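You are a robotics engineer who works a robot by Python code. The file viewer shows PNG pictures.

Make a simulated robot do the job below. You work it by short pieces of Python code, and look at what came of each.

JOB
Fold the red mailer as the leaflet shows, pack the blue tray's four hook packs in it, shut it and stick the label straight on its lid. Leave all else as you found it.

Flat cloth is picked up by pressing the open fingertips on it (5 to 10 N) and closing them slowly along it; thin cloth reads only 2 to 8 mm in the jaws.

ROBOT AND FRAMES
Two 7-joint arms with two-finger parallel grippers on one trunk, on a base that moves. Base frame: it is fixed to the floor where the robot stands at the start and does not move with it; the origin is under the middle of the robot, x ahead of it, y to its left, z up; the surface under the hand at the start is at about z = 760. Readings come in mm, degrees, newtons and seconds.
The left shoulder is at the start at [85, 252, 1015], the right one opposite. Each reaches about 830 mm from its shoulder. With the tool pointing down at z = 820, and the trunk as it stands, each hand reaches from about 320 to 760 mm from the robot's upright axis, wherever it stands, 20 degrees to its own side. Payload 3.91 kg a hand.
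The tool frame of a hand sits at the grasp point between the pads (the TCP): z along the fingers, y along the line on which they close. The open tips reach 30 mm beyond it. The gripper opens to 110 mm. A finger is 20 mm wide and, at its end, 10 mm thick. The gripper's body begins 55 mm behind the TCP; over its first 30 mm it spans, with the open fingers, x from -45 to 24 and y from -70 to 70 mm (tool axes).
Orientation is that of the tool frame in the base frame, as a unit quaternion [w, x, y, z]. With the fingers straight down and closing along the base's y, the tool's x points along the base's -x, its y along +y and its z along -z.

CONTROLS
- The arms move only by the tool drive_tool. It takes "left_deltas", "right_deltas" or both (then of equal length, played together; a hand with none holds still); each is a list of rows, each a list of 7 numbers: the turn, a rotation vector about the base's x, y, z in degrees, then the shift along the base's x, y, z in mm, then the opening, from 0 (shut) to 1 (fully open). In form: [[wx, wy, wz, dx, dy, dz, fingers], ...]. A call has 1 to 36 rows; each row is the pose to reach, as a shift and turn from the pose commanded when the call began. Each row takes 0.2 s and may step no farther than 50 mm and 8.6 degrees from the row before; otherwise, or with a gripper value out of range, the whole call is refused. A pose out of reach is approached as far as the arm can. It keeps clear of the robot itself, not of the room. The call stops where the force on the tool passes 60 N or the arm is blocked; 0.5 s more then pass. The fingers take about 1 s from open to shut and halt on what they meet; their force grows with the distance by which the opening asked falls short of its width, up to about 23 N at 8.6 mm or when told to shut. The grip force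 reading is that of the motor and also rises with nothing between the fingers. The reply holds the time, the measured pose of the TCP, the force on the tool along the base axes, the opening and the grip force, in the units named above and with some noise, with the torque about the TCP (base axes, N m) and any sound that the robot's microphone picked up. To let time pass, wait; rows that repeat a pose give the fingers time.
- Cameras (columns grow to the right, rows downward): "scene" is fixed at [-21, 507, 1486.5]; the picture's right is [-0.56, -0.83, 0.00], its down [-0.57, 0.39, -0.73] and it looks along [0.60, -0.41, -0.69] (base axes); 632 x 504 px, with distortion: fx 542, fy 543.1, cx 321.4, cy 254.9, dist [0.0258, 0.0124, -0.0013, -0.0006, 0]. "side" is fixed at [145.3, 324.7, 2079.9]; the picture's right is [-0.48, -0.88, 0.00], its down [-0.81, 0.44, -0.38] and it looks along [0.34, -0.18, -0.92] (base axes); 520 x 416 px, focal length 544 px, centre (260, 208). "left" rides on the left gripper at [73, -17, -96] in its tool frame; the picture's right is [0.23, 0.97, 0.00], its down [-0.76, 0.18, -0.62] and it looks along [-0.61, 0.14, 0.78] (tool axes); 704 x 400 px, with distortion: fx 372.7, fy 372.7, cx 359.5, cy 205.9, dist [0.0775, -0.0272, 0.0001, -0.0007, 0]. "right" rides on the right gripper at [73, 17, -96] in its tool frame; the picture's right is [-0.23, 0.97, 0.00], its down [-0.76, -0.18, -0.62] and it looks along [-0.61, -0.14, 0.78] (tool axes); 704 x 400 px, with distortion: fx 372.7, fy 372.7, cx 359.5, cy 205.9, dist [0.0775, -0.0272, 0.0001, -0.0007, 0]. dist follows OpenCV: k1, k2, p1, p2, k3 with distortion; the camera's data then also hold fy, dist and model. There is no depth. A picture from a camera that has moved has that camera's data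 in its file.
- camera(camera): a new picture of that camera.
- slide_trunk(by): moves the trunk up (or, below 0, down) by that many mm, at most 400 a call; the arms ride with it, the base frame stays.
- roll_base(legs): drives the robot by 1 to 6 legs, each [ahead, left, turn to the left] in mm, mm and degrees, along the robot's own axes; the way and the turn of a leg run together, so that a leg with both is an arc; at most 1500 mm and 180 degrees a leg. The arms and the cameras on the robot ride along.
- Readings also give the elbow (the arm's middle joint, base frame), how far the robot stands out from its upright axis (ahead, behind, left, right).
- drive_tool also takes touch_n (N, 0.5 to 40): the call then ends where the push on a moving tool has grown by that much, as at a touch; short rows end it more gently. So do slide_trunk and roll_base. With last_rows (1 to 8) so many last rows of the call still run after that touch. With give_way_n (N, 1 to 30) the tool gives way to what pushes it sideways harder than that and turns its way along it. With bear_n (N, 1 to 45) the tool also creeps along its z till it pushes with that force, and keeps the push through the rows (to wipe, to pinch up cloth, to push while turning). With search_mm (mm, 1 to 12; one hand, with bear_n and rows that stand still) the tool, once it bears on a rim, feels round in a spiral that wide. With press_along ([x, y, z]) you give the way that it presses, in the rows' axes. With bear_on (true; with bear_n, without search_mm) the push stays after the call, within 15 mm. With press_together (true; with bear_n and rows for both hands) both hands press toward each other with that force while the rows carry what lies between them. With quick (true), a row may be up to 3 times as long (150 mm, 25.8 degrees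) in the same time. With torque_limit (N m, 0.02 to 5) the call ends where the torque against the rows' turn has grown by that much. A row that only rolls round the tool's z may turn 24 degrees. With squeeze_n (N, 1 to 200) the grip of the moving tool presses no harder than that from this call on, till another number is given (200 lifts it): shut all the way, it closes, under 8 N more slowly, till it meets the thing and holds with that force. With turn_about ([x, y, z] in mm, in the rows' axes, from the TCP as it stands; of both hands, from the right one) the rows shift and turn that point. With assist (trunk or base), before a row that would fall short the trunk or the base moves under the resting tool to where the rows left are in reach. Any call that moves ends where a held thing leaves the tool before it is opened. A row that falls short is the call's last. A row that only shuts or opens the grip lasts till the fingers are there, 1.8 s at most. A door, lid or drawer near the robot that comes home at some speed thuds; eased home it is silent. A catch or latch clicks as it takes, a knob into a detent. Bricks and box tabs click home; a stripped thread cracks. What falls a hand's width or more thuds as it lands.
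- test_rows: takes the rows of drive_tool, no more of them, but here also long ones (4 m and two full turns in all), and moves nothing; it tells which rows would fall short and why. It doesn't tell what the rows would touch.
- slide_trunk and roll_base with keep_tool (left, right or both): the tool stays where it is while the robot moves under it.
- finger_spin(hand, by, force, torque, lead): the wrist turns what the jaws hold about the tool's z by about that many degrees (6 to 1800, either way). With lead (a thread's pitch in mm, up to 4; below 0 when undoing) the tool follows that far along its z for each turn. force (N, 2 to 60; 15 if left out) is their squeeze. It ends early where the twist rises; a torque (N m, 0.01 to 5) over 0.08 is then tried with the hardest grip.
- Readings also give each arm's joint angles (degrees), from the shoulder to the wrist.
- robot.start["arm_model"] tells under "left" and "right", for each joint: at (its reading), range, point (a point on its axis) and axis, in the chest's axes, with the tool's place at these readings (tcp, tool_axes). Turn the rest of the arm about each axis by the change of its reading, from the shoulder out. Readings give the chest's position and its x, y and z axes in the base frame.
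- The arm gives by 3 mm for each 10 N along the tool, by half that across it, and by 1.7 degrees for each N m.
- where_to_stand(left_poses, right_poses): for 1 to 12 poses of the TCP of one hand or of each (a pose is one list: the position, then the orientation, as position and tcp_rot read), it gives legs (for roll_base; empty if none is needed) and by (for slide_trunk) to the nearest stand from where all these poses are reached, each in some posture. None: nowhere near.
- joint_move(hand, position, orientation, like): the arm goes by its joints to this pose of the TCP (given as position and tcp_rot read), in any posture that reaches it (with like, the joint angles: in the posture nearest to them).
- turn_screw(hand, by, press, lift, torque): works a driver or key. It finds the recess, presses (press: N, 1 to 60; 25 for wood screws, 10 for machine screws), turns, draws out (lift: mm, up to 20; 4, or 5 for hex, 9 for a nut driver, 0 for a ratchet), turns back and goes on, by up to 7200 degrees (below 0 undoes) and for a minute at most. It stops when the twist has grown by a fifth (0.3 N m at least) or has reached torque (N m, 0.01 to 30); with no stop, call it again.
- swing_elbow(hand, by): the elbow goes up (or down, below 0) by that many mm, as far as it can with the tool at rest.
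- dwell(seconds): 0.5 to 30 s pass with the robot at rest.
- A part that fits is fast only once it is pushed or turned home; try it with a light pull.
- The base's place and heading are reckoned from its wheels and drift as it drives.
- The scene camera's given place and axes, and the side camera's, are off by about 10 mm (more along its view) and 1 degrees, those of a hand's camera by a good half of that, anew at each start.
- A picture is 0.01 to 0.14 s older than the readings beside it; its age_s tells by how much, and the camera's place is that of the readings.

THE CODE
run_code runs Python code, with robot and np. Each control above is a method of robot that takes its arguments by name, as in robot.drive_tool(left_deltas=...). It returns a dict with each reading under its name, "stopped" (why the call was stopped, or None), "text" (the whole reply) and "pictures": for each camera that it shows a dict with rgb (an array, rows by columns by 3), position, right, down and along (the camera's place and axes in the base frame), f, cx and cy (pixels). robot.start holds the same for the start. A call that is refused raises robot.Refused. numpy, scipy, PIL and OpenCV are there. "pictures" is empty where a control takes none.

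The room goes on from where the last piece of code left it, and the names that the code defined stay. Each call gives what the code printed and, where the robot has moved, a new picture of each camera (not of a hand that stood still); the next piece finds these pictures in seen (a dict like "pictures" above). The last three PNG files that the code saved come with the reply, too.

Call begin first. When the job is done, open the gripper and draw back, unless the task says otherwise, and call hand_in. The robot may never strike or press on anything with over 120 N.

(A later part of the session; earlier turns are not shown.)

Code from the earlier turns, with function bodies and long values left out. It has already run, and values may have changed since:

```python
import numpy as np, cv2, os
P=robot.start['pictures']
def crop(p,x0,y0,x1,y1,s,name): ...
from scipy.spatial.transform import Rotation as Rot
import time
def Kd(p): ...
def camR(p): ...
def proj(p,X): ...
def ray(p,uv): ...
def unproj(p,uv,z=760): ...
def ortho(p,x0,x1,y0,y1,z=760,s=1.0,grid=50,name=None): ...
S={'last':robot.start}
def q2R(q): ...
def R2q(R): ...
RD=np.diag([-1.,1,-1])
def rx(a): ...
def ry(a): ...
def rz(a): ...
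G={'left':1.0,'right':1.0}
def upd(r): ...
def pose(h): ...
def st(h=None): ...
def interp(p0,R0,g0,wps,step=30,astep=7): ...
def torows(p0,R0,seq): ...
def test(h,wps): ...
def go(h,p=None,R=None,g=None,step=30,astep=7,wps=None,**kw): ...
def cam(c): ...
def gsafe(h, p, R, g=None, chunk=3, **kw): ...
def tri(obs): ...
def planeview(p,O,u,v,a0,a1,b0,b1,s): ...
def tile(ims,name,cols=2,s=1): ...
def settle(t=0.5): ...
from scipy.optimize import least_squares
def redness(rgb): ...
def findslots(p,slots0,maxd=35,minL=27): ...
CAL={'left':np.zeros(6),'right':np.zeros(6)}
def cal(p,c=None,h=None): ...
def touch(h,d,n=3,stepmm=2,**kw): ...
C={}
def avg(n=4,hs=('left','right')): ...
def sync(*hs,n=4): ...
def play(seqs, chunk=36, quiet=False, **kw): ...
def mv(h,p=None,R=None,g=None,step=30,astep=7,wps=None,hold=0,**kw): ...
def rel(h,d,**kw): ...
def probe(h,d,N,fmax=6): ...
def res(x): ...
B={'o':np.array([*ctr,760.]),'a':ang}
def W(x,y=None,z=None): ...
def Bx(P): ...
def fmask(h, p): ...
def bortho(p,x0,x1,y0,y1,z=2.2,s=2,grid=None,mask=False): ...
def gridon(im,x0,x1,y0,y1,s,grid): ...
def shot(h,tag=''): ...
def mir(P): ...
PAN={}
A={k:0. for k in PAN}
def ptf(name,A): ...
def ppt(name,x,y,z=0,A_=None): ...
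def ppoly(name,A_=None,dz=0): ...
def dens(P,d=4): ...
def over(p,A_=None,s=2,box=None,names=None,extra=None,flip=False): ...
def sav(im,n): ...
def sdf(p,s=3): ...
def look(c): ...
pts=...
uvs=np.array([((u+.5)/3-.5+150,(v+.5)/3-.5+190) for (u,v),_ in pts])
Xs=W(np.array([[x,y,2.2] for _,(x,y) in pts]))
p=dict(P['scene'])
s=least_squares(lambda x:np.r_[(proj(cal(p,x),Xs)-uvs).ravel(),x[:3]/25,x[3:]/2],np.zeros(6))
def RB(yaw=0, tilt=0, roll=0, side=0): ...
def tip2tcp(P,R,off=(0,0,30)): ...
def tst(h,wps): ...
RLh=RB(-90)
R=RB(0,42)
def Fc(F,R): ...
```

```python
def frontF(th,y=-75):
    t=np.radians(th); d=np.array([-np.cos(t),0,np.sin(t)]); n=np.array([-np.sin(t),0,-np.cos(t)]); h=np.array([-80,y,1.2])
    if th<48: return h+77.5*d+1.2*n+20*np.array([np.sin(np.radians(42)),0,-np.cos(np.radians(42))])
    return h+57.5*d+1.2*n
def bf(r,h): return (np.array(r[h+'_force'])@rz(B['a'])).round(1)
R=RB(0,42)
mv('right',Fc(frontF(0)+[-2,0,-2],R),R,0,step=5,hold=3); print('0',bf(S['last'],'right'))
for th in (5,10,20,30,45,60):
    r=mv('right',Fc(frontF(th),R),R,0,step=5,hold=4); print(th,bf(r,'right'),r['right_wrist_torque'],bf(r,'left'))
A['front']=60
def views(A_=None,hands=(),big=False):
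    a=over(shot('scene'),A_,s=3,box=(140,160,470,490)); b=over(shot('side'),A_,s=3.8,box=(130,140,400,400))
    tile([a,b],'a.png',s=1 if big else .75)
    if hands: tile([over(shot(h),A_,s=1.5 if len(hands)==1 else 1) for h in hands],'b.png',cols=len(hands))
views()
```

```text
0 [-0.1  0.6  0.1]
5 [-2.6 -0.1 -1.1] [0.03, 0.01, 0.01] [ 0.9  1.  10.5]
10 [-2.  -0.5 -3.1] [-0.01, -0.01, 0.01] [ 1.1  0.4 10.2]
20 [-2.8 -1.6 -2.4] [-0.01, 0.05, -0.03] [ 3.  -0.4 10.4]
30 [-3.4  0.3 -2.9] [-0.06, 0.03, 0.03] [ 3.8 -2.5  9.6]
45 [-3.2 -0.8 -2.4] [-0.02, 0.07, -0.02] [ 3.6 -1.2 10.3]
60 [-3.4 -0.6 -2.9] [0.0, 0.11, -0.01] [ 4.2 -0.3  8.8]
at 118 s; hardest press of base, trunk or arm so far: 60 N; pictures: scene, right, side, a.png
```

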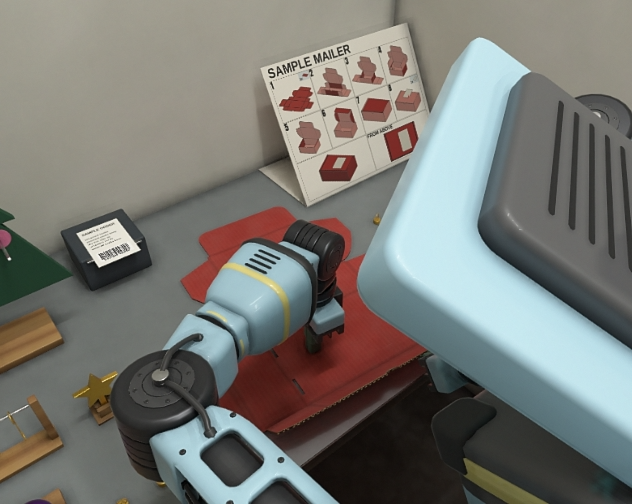

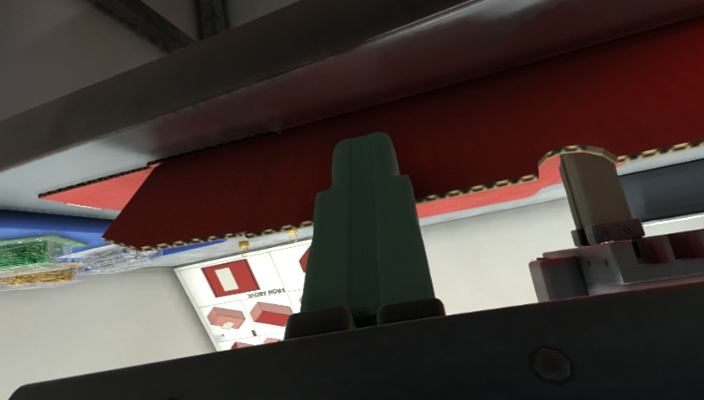

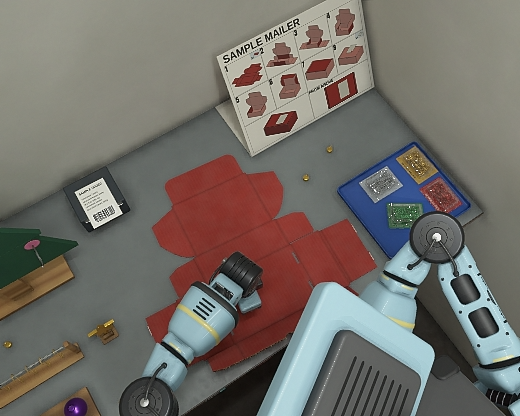

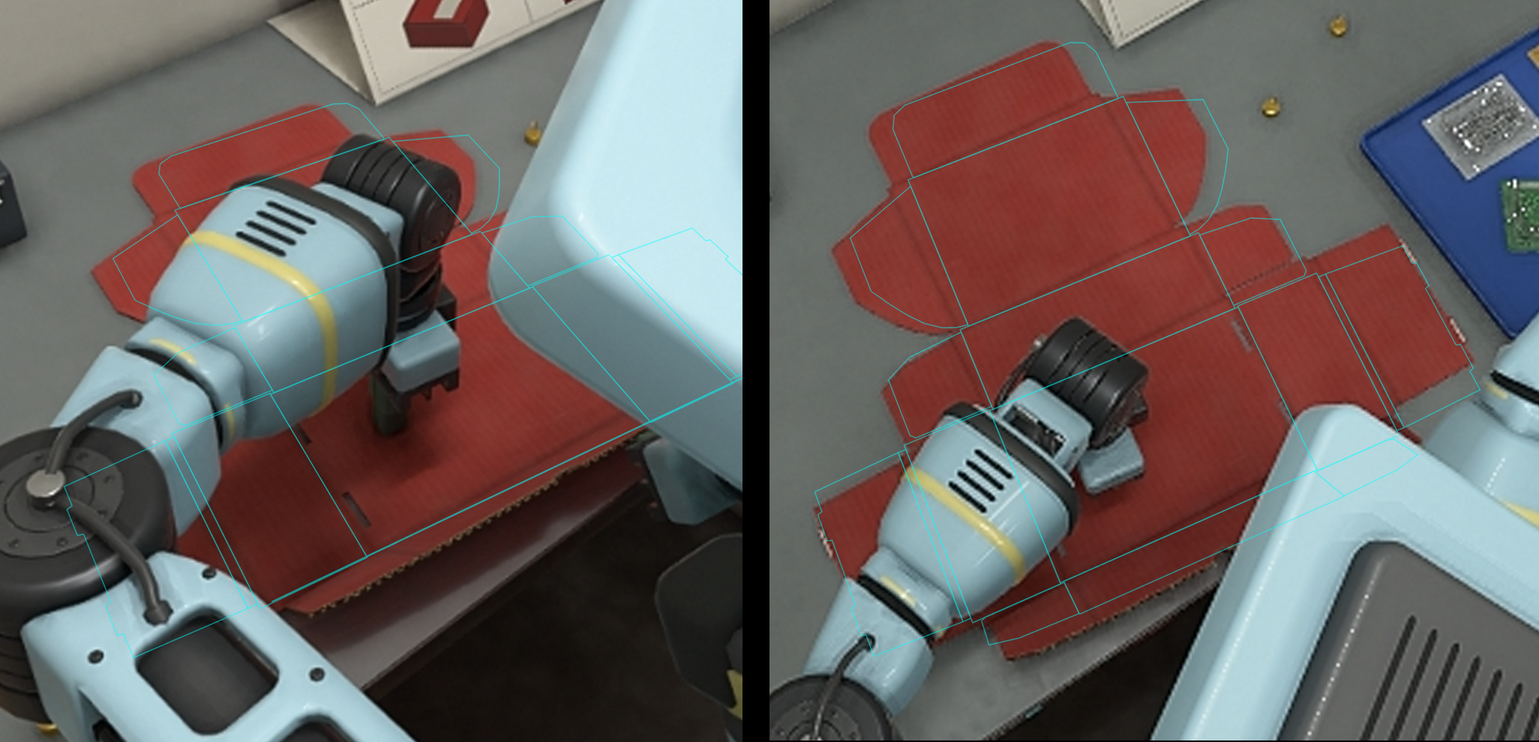

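```python
from scipy.optimize import minimize
BODY={'right':[(0,400),(0,345),(180,345),(625,280),(704,270),(704,400)],'left':[(0,400),(0,235),(135,268),(550,328),(704,338),(704,400)]}
def classes(p):
    rgb=p['rgb'].astype(float); rd=redness(p['rgb']); mx=rgb.max(2); mn=rgb.min(2)
    red=np.clip((rd-0.12)/0.28,0,1)*((rgb[...,0]-rgb[...,2])/(rgb[...,0]+rgb[...,2]+2)>0.1)
    r_,g_,b_=rgb[...,0],rgb[...,1],rgb[...,2]
    red=red*((g_-b_)<0.16*r_+4)
    grey=((mx-mn)<0.13*mx+3)&(mx>75)&((b_-r_)<0.09*mx+2)
    near=cv2.dilate(grey.astype(np.uint8),np.ones((5,5),np.uint8))>0
    valid=(grey|(red>0.8)|(near&(red>0))).astype(np.uint8)
    if p['hand'] in BODY: cv2.fillPoly(valid,[np.array(BODY[p['hand']])],0)
    return red.astype(np.float32),valid.astype(np.float32)
def render(p,A_,s=3,polys=None):
    H,Wd=p['rgb'].shape[:2]; m=np.zeros((H*s,Wd*s),np.uint8); K,d=Kd(p); Rm=camR(p)
    for Pw in polys:
        Y=(Pw-p['position'])@Rm.T
        if p['hand'] in BODY:
            for nrm,off in (([0,0,1],-15),([1,0,1.05],0),([-1,0,1.05],0),([0,1,.65],0),([0,-1,.65],0)):
                dd=Y@np.array(nrm)+off
                if (dd>=0).all(): continue
                o=[]
                for i in range(len(Y)):
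                    j=(i+1)%len(Y)
                    if dd[i]>=0:o.append(Y[i])
                    if dd[i]*dd[j]<0:o.append(Y[i]+(Y[j]-Y[i])*dd[i]/(dd[i]-dd[j]))
                Y=np.array(o).reshape(-1,3)
                if len(Y)<3: break
            if len(Y)<3: continue
            Y=dens(Y,25)
        uv=(proj(p,Y@Rm+p['position'])+.5)*s-.5
        cv2.fillPoly(m,[np.round(uv*16).astype(np.int32)],255,cv2.LINE_8,4)
    return cv2.resize(m,(Wd,H),interpolation=cv2.INTER_AREA).astype(np.float32)/255
def fit(ps,free,posefree=True,apply=True,st0=None,verbose=True):
    cl=[classes(p) for p in ps]; B0=dict(B); A0=dict(A)
    def setx(x):
        A_=dict(A0); k=0
        if posefree: B['o']=B0['o']+[x[0],x[1],0]; B['a']=B0['a']+x[2]*.3; k=3
        for n,v in zip(free,x[k:]): A_[n]=A0[n]+v
        return A_
    def cost(x):
        A_=setx(x); polys=[W(ppoly(k,A_)) for k in PAN]; c=0
        for p,(red,val) in zip(ps,cl):
            c+=float((np.abs(render(p,A_,2,polys)-red)*val).sum())*(0.15 if p['hand'] in BODY else 1)
        return c
    n=len(free)+3*posefree; x=np.zeros(n); f=cost(x); f0=f
    for stp in (st0 or (8,4,2,1,.5)):
        for it in range(6):
            imp=False
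            for i in range(n):
                for sg in(1,-1):
                    ok=False
                    while True:
                        y=x.copy(); y[i]+=sg*stp; g=cost(y)
                        if g<f-.5: x,f,imp,ok=y,g,True,True
                        else: break
                    if ok: break
            if not imp: break
    A_=setx(x)
    if verbose: print('fit',round(f0),'->',round(f),'o',B['o'].round(1),'a',round(B['a'],2),{k:round(A_[k],1) for k in free})
    if apply: A.update(A_)
    else: B.update(B0)
    return A_
t0=time.time(); A['front']=45
fit([shot('scene'),shot('side')],['front']); print(time.time()-t0)
r=rel('right',rz(B['a'])@[-25,0,-25],step=8,hold=3); print(bf(r,'right'))
fit([shot('scene'),shot('side')],['front'])
views(hands=['right'])
```

```text
fit 9707 -> 6645 o [438.1 148.8 760. ] a -1.08 {'front': np.float64(43.0)}
3.016092300415039
[ 0.  -0.2  0.2]
fit 9655 -> 6614 o [438.1 148.8 760. ] a -1.08 {'front': np.float64(11.0)}
at 120 s; hardest press of base, trunk or arm so far: 60 N; pictures: scene, right, side, a.png, b.png
```

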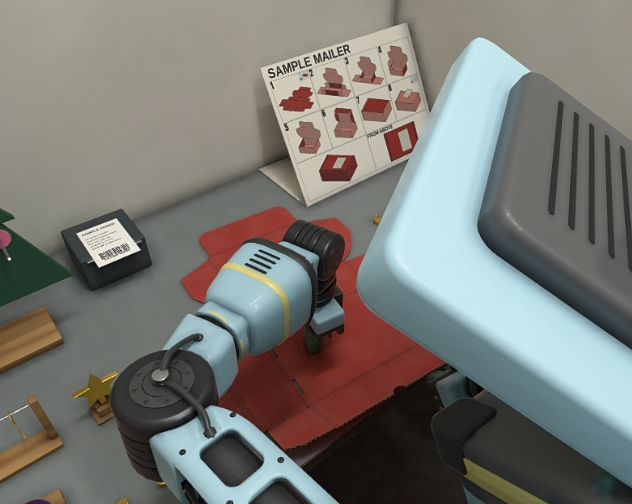

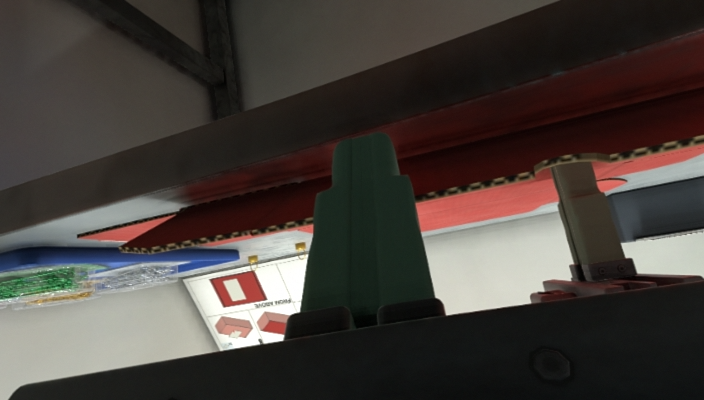

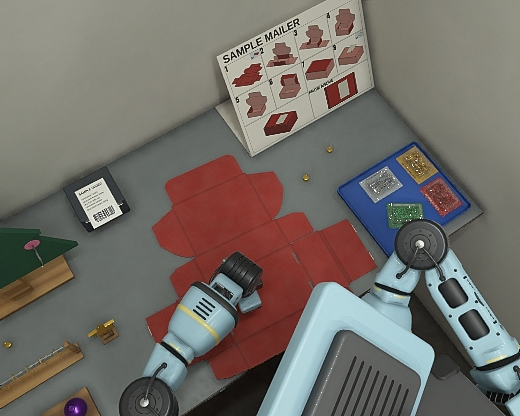

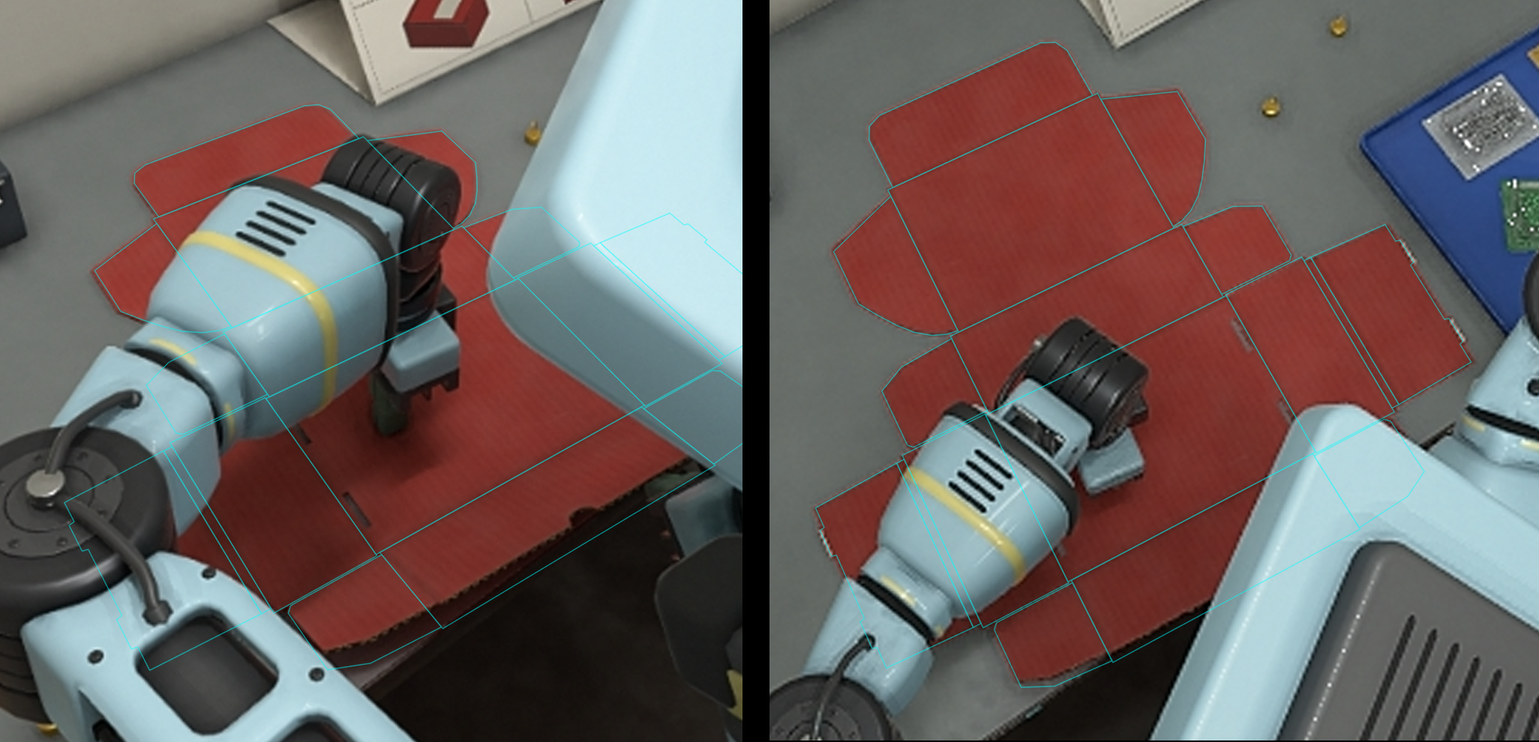

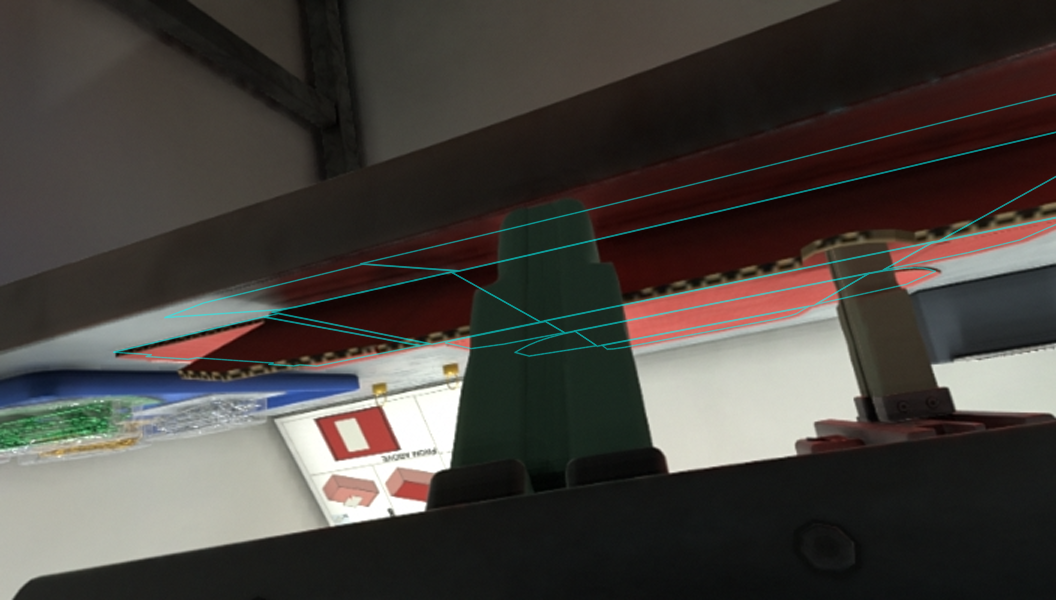

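```python
def angfit(name,obsl,lo=-20,hi=200):
    # obsl: list of (picture, uv, (x,y)) corner points, or (picture, uv, (x,y),(x2,y2)) points on an edge
    best=None
    for th in np.arange(lo,hi,.5):
        A_=dict(A);A_[name]=th;e=0
        for o in obsl:
            p,uv=o[0],np.array(o[1],float)
            if len(o)==3: e+=np.sum((proj(p,W(ppt(name,*o[2],A_=A_)))[0]-uv)**2)
            else:
                a,b=np.array(o[2],float),np.array(o[3],float)
                a3,b3=ppt(name,*a,A_=A_),ppt(name,*b,A_=A_)
                q=proj(p,W(a3+np.linspace(0,1,200)[:,None]*(b3-a3))); e+=np.min(np.sum((q-uv)**2,1))
        if best is None or e<best[0]: best=(e,th)
    print(name,best[1],'rms px',round((best[0]/len(obsl))**.5,1)); return best[1]
A['front']=angfit('front',[(shot('right'),(480,186),(-157.5,-116),(-157.5,116))],0,60)
RLh=RB(-90)
rel('left',[0,0,12],step=6); mv('left',W(20,40,40),RLh,0.7,hold=5); sync('left')
mv('left',W(20,40,25.5),RLh,0.7,step=2,hold=3); st('left')
R=RB(0,42)
mv('right',Fc(frontF(15,-35),R),R,0,step=10,hold=2)
for th in (25,35,45,60,75,90):
    r=mv('right',Fc(frontF(th,-35),R),R,0,step=5,hold=4); print(th,bf(r,'right'),r['right_wrist_torque'],bf(r,'left'))
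A['front']=90; views(hands=['right'])
```

```text
front 28.0 rms px 1.8
left p [459.6 187.5 793.3] z [ 0.  0. -1.] y [ 1.   -0.02  0.  ] F [-0.9, 2.2, 13.8] T [0.06, 0.17, -0.08] w 76.4 gf 0.0 J [118.1, 15.1, -92.3, 78.7, 85.7, -85.3, -27.5] el [299.1, 449.0, 1010.8]
t 126.2 stopped None
25 [ 0.1 -0.9 -0.4] [0.05, -0.01, 0.0] [-1.4  1.9 13.2]
35 [-0.7  0.2 -1.3] [0.0, 0.02, 0.01] [-1.5  1.5 13. ]
45 [-0.8 -0.7 -1.9] [0.0, 0.04, 0.02] [-0.4  0.1 13.5]
60 [-2.9  0.7 -1.3] [0.01, 0.07, 0.01] [ 4.9 -0.2 13.9]
75 [-4.1 -0.8 -1.9] [0.02, 0.11, -0.01] [ 3.2 -0.5 14.6]
90 [-2.9 -0.8  0.3] [-0.02, 0.1, 0.01] [ 3.4 -0.3 15.6]
at 137 s; hardest press of base, trunk or arm so far: 60 N; pictures: scene, right, left, side, a.png, b.png
```

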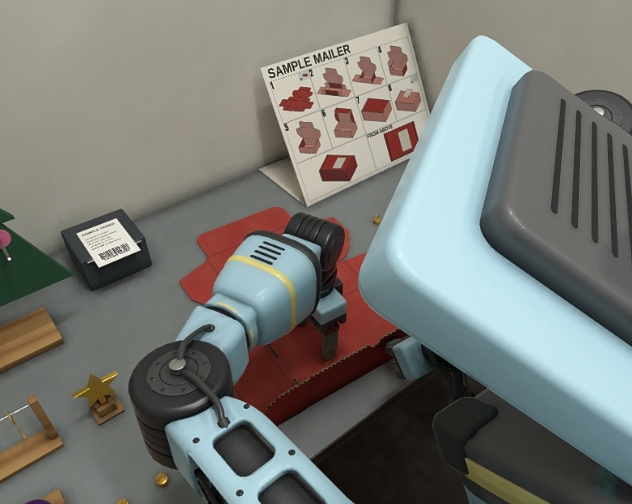

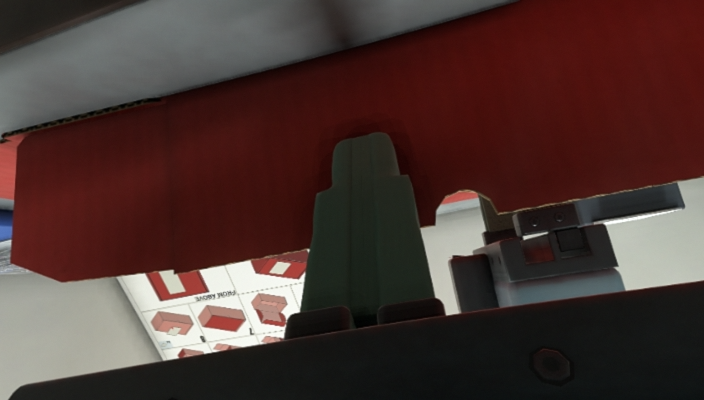

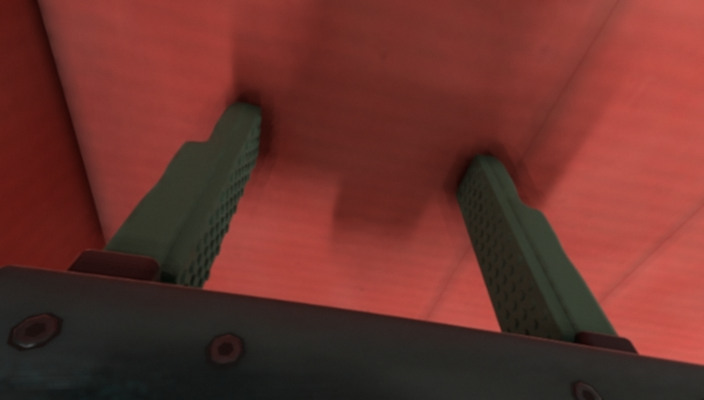

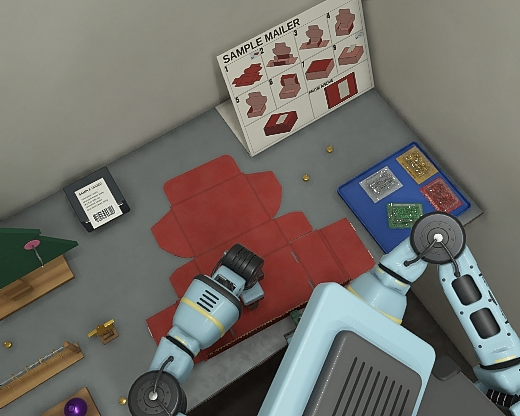

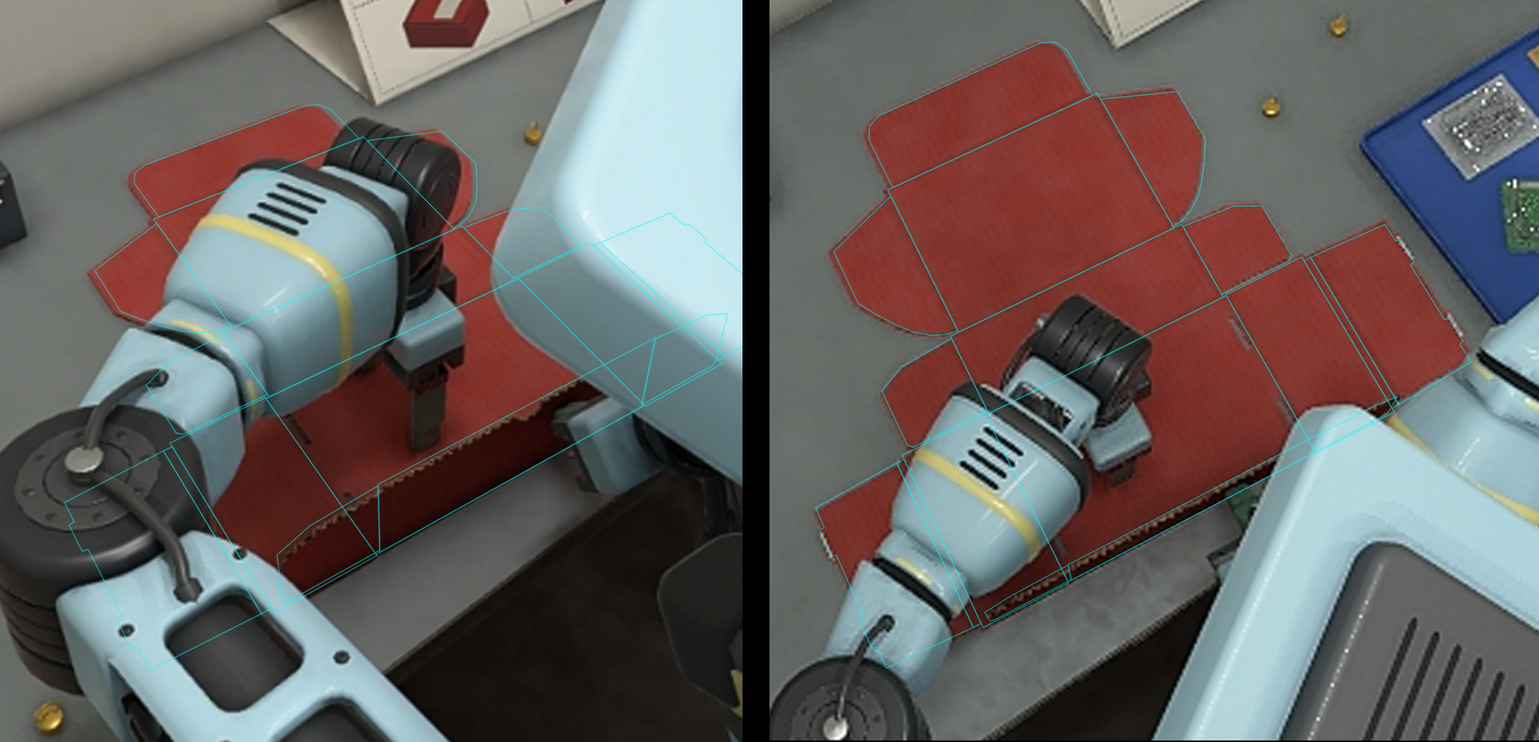

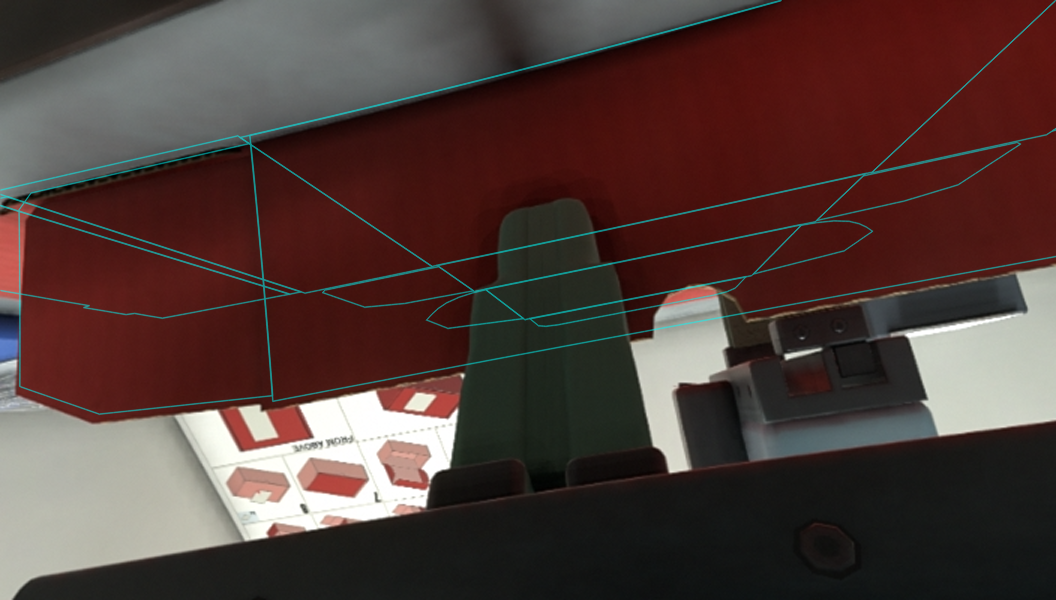

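```python
fit([shot('scene'),shot('side')],[])
for th in (100,110):
    r=mv('right',Fc(frontF(th,-35),R),R,0,step=4,hold=4); print(th,bf(r,'right'),r['right_wrist_torque'],bf(r,'left'), Bx(pose('right')[0]+pose('right')[1]@[-10,0,30]))
A['front']=107; a1=over(shot('side'),s=5,box=(190,270,340,380),names=['front','feL','feR','base']); a2=over(shot('right'),s=1,names=['front','feL','feR'])
r=mv('right',Fc([-105,-35,62],R),R,0,step=5,hold=4)
A['front']=88; b1=over(shot('side'),s=5,box=(190,270,340,380),names=['front','feL','feR','base']); b2=over(shot('right'),s=1,names=['front','feL','feR'])
tile([a1,a2,b1,b2],'a.png')
```

```text
fit 6743 -> 6393 o [438.1 149.3 760. ] a -0.33 {}
100 [-3.5  1.5  1.4] [0.05, 0.04, 0.09] [ 4.3 -1.1 15. ] [-73.37 -32.18  60.17]
110 [-3.4  2.5  1.9] [0.04, 0.02, 0.03] [ 3.9 -1.1 14.5] [-63.87 -32.44  57.57]
at 143 s; hardest press of base, trunk or arm so far: 60 N; pictures: scene, right, side, a.png
```

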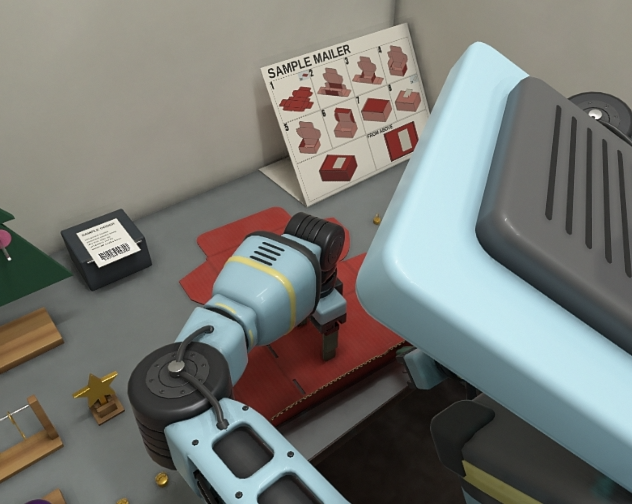

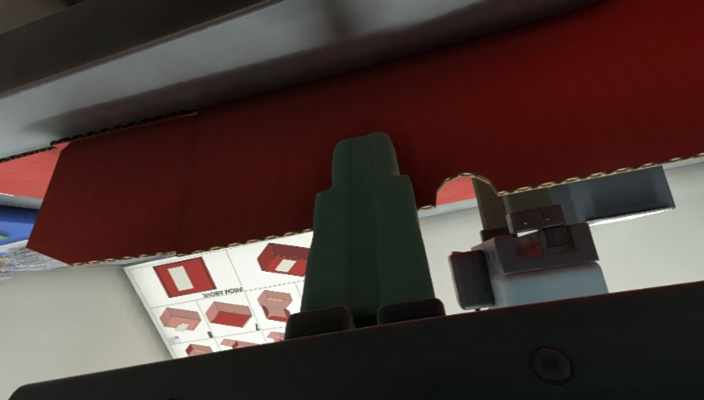

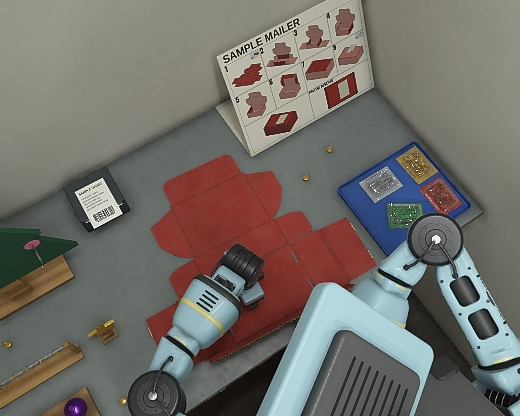

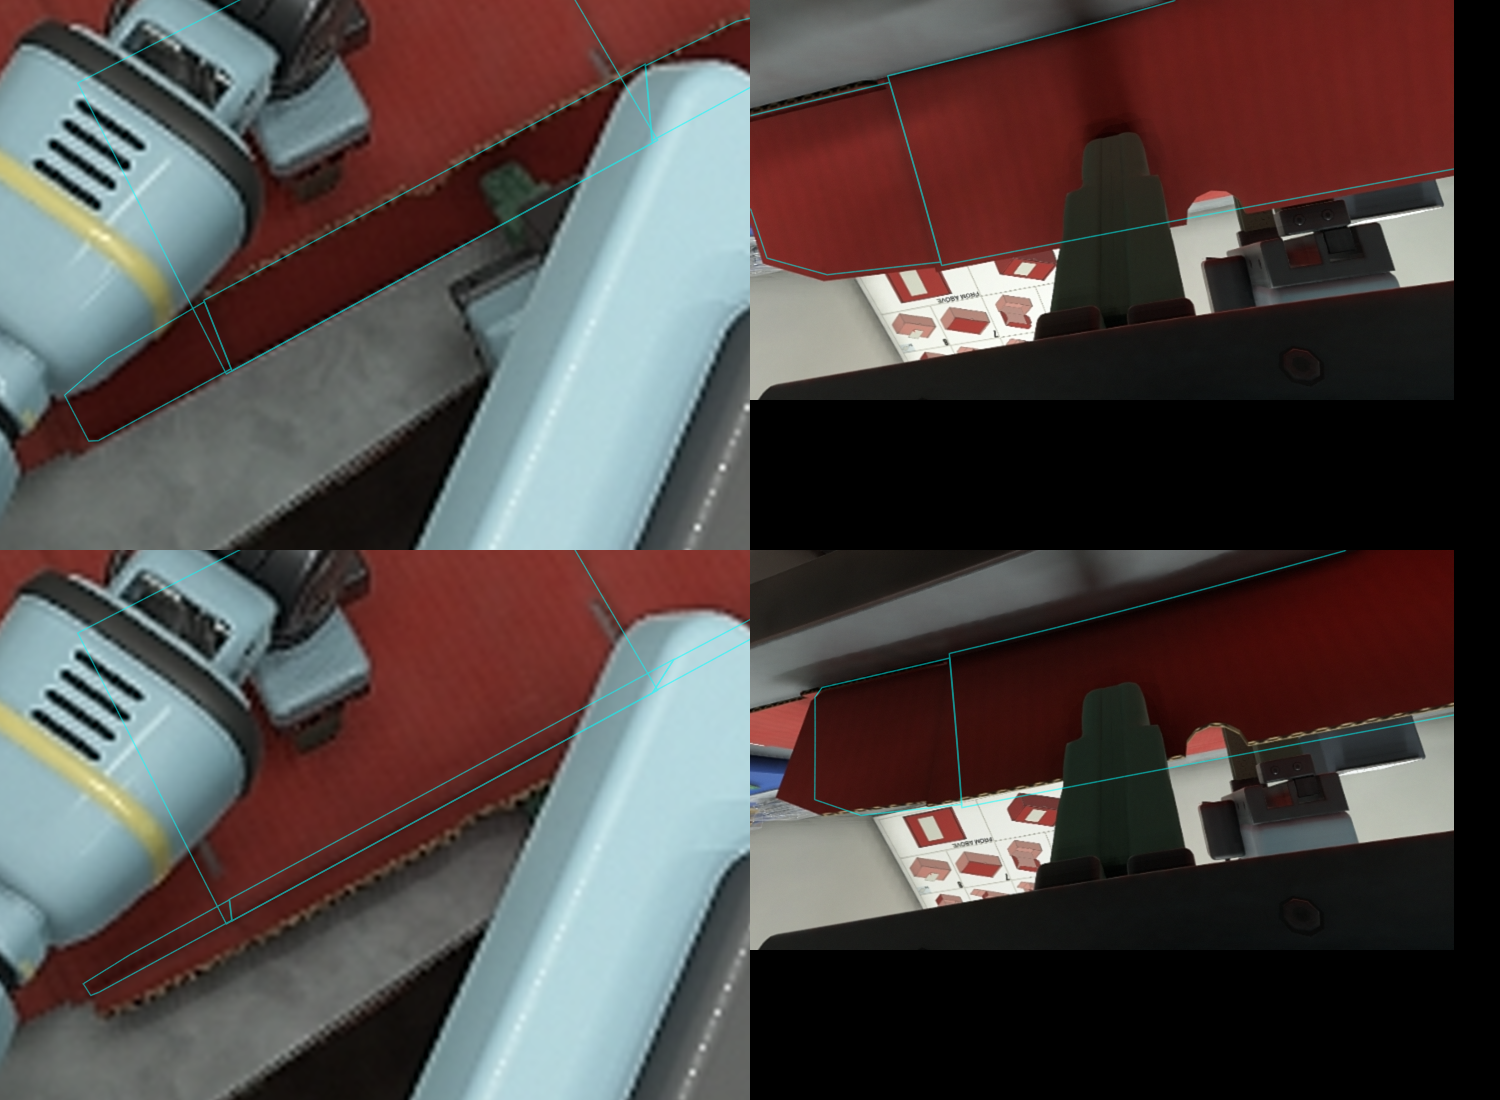

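```python
def ptf(name,A):
    par,hp,ax,_=PAN[name]
    if par is None: return np.eye(3),np.zeros(3)
    R0,t0=ptf(par,A); h=np.array([*hp,HZ]); R=Rot.from_rotvec(np.radians(A[name])*np.array([*ax,0.])).as_matrix()
    return R0@R, R0@(h-R@h)+t0
HZ=2.4
r=mv('right',Fc([-130,-35,62],R),R,0,step=8,hold=4)
A['front']=68; p1=shot('right'); s1=shot('side'); settle(10); p2=shot('right'); s2=shot('side')
nm=['front','feL','feR','base']
tile([over(s1,s=5,box=(190,300,340,380),names=nm),over(p1,s=1,names=nm),over(s2,s=5,box=(190,300,340,380),names=nm),over(p2,s=1,names=nm)],'a.png')
```

```text
at 155 s; hardest press of base, trunk or arm so far: 60 N; pictures: scene, right, side, a.png
```

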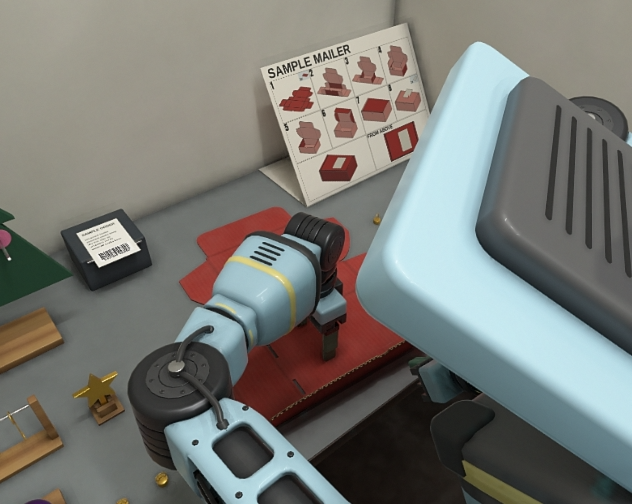

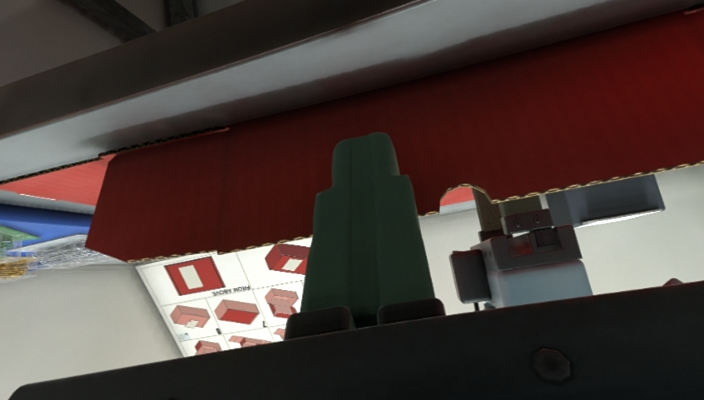

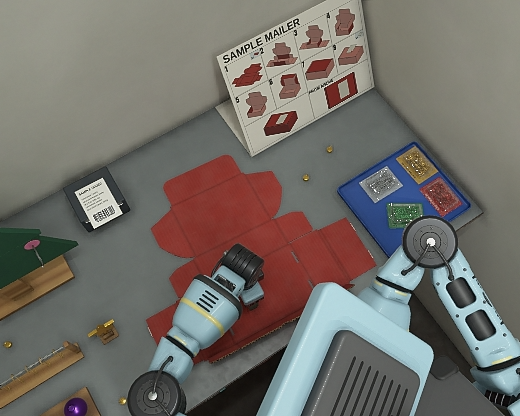

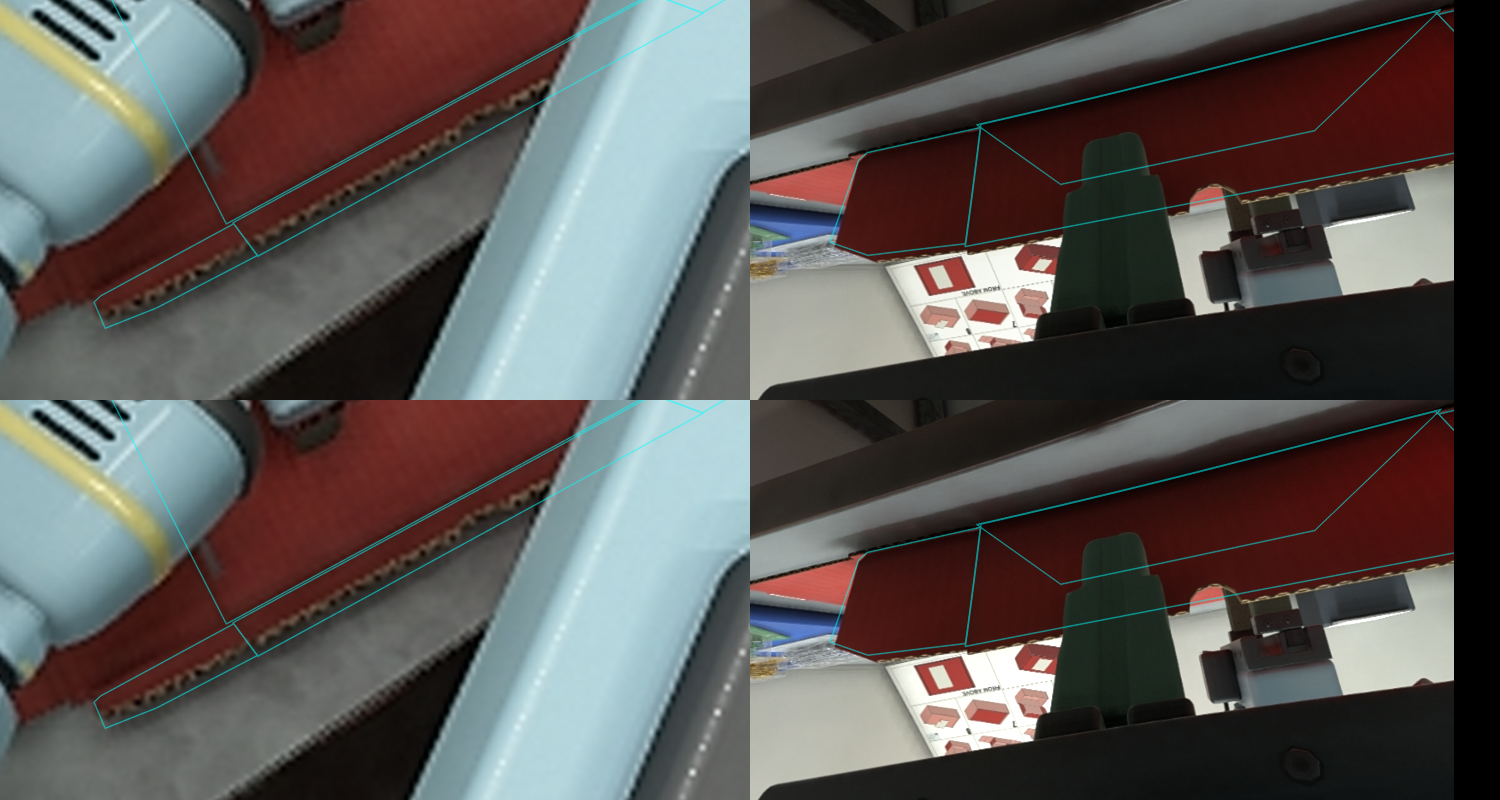

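```python
RLh=RB(-90)
rel('left',[0,0,12],step=6); mv('left',W(32,40,40),RLh,0.55,hold=4); sync('left')
mv('left',W(32,40,25),RLh,0.55,step=2,hold=3); st('left')
def frontF(th,y=-35,r=60):
    t=np.radians(th); d=np.array([-np.cos(t),0,np.sin(t)]); n=np.array([-np.sin(t),0,-np.cos(t)]); h=np.array([-80,y,2.4])
    return h+r*d+2.4*n
R=RB(0,42)
mv('right',wps=[(Fc(frontF(t,-30),R),R,0) for t in range(65,111,5)],step=8)
for th in (120,128,134):
    r=mv('right',Fc(frontF(th,-30),R),R,0,step=4,hold=4); print(th,bf(r,'right'),r['right_wrist_torque'],bf(r,'left'), Bx(pose('right')[0]+pose('right')[1]@[-10,0,30]))
A['front']=130; nm=['front','feL','feR','base']; a1=over(shot('side'),s=5,box=(190,270,340,380),names=nm); a2=over(shot('right'),s=1,names=nm)
mv('right',wps=[(Fc(frontF(t,-30),R),R,0) for t in range(125,64,-10)],step=12,hold=3)
A['front']=90; b1=over(shot('side'),s=5,box=(190,270,340,380),names=nm); b2=over(shot('right'),s=1,names=nm)
tile([a1,a2,b1,b2],'a.png')
```

```text
left p [470.7 189.9 793.8] z [ 0.   -0.01 -1.  ] y [ 1.   -0.01  0.  ] F [0.7, -1.7, 15.4] T [0.06, 0.17, -0.16] w 60.8 gf 0.0 J [118.4, 14.5, -91.7, 76.1, 85.9, -85.5, -28.7] el [300.8, 446.4, 1006.8]
t 160.9 stopped None
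120 [-2.7 -0.7  2.6] [-0.03, -0.04, -0.03] [ 0.7 -1.  14.6] [-52.84 -29.78  56.54]
128 [-3.7 -0.4  0.9] [-0.04, 0.02, -0.05] [ 1.  -1.1 13.8] [-46.71 -29.75  53.52]
134 [-2.5 -1.9  2.9] [-0.04, -0.05, -0.01] [-0.3 -1.3 14.1] [-42.08 -28.57  48.27]
at 170 s; hardest press of base, trunk or arm so far: 60 N; pictures: scene, right, left, side, a.png
```

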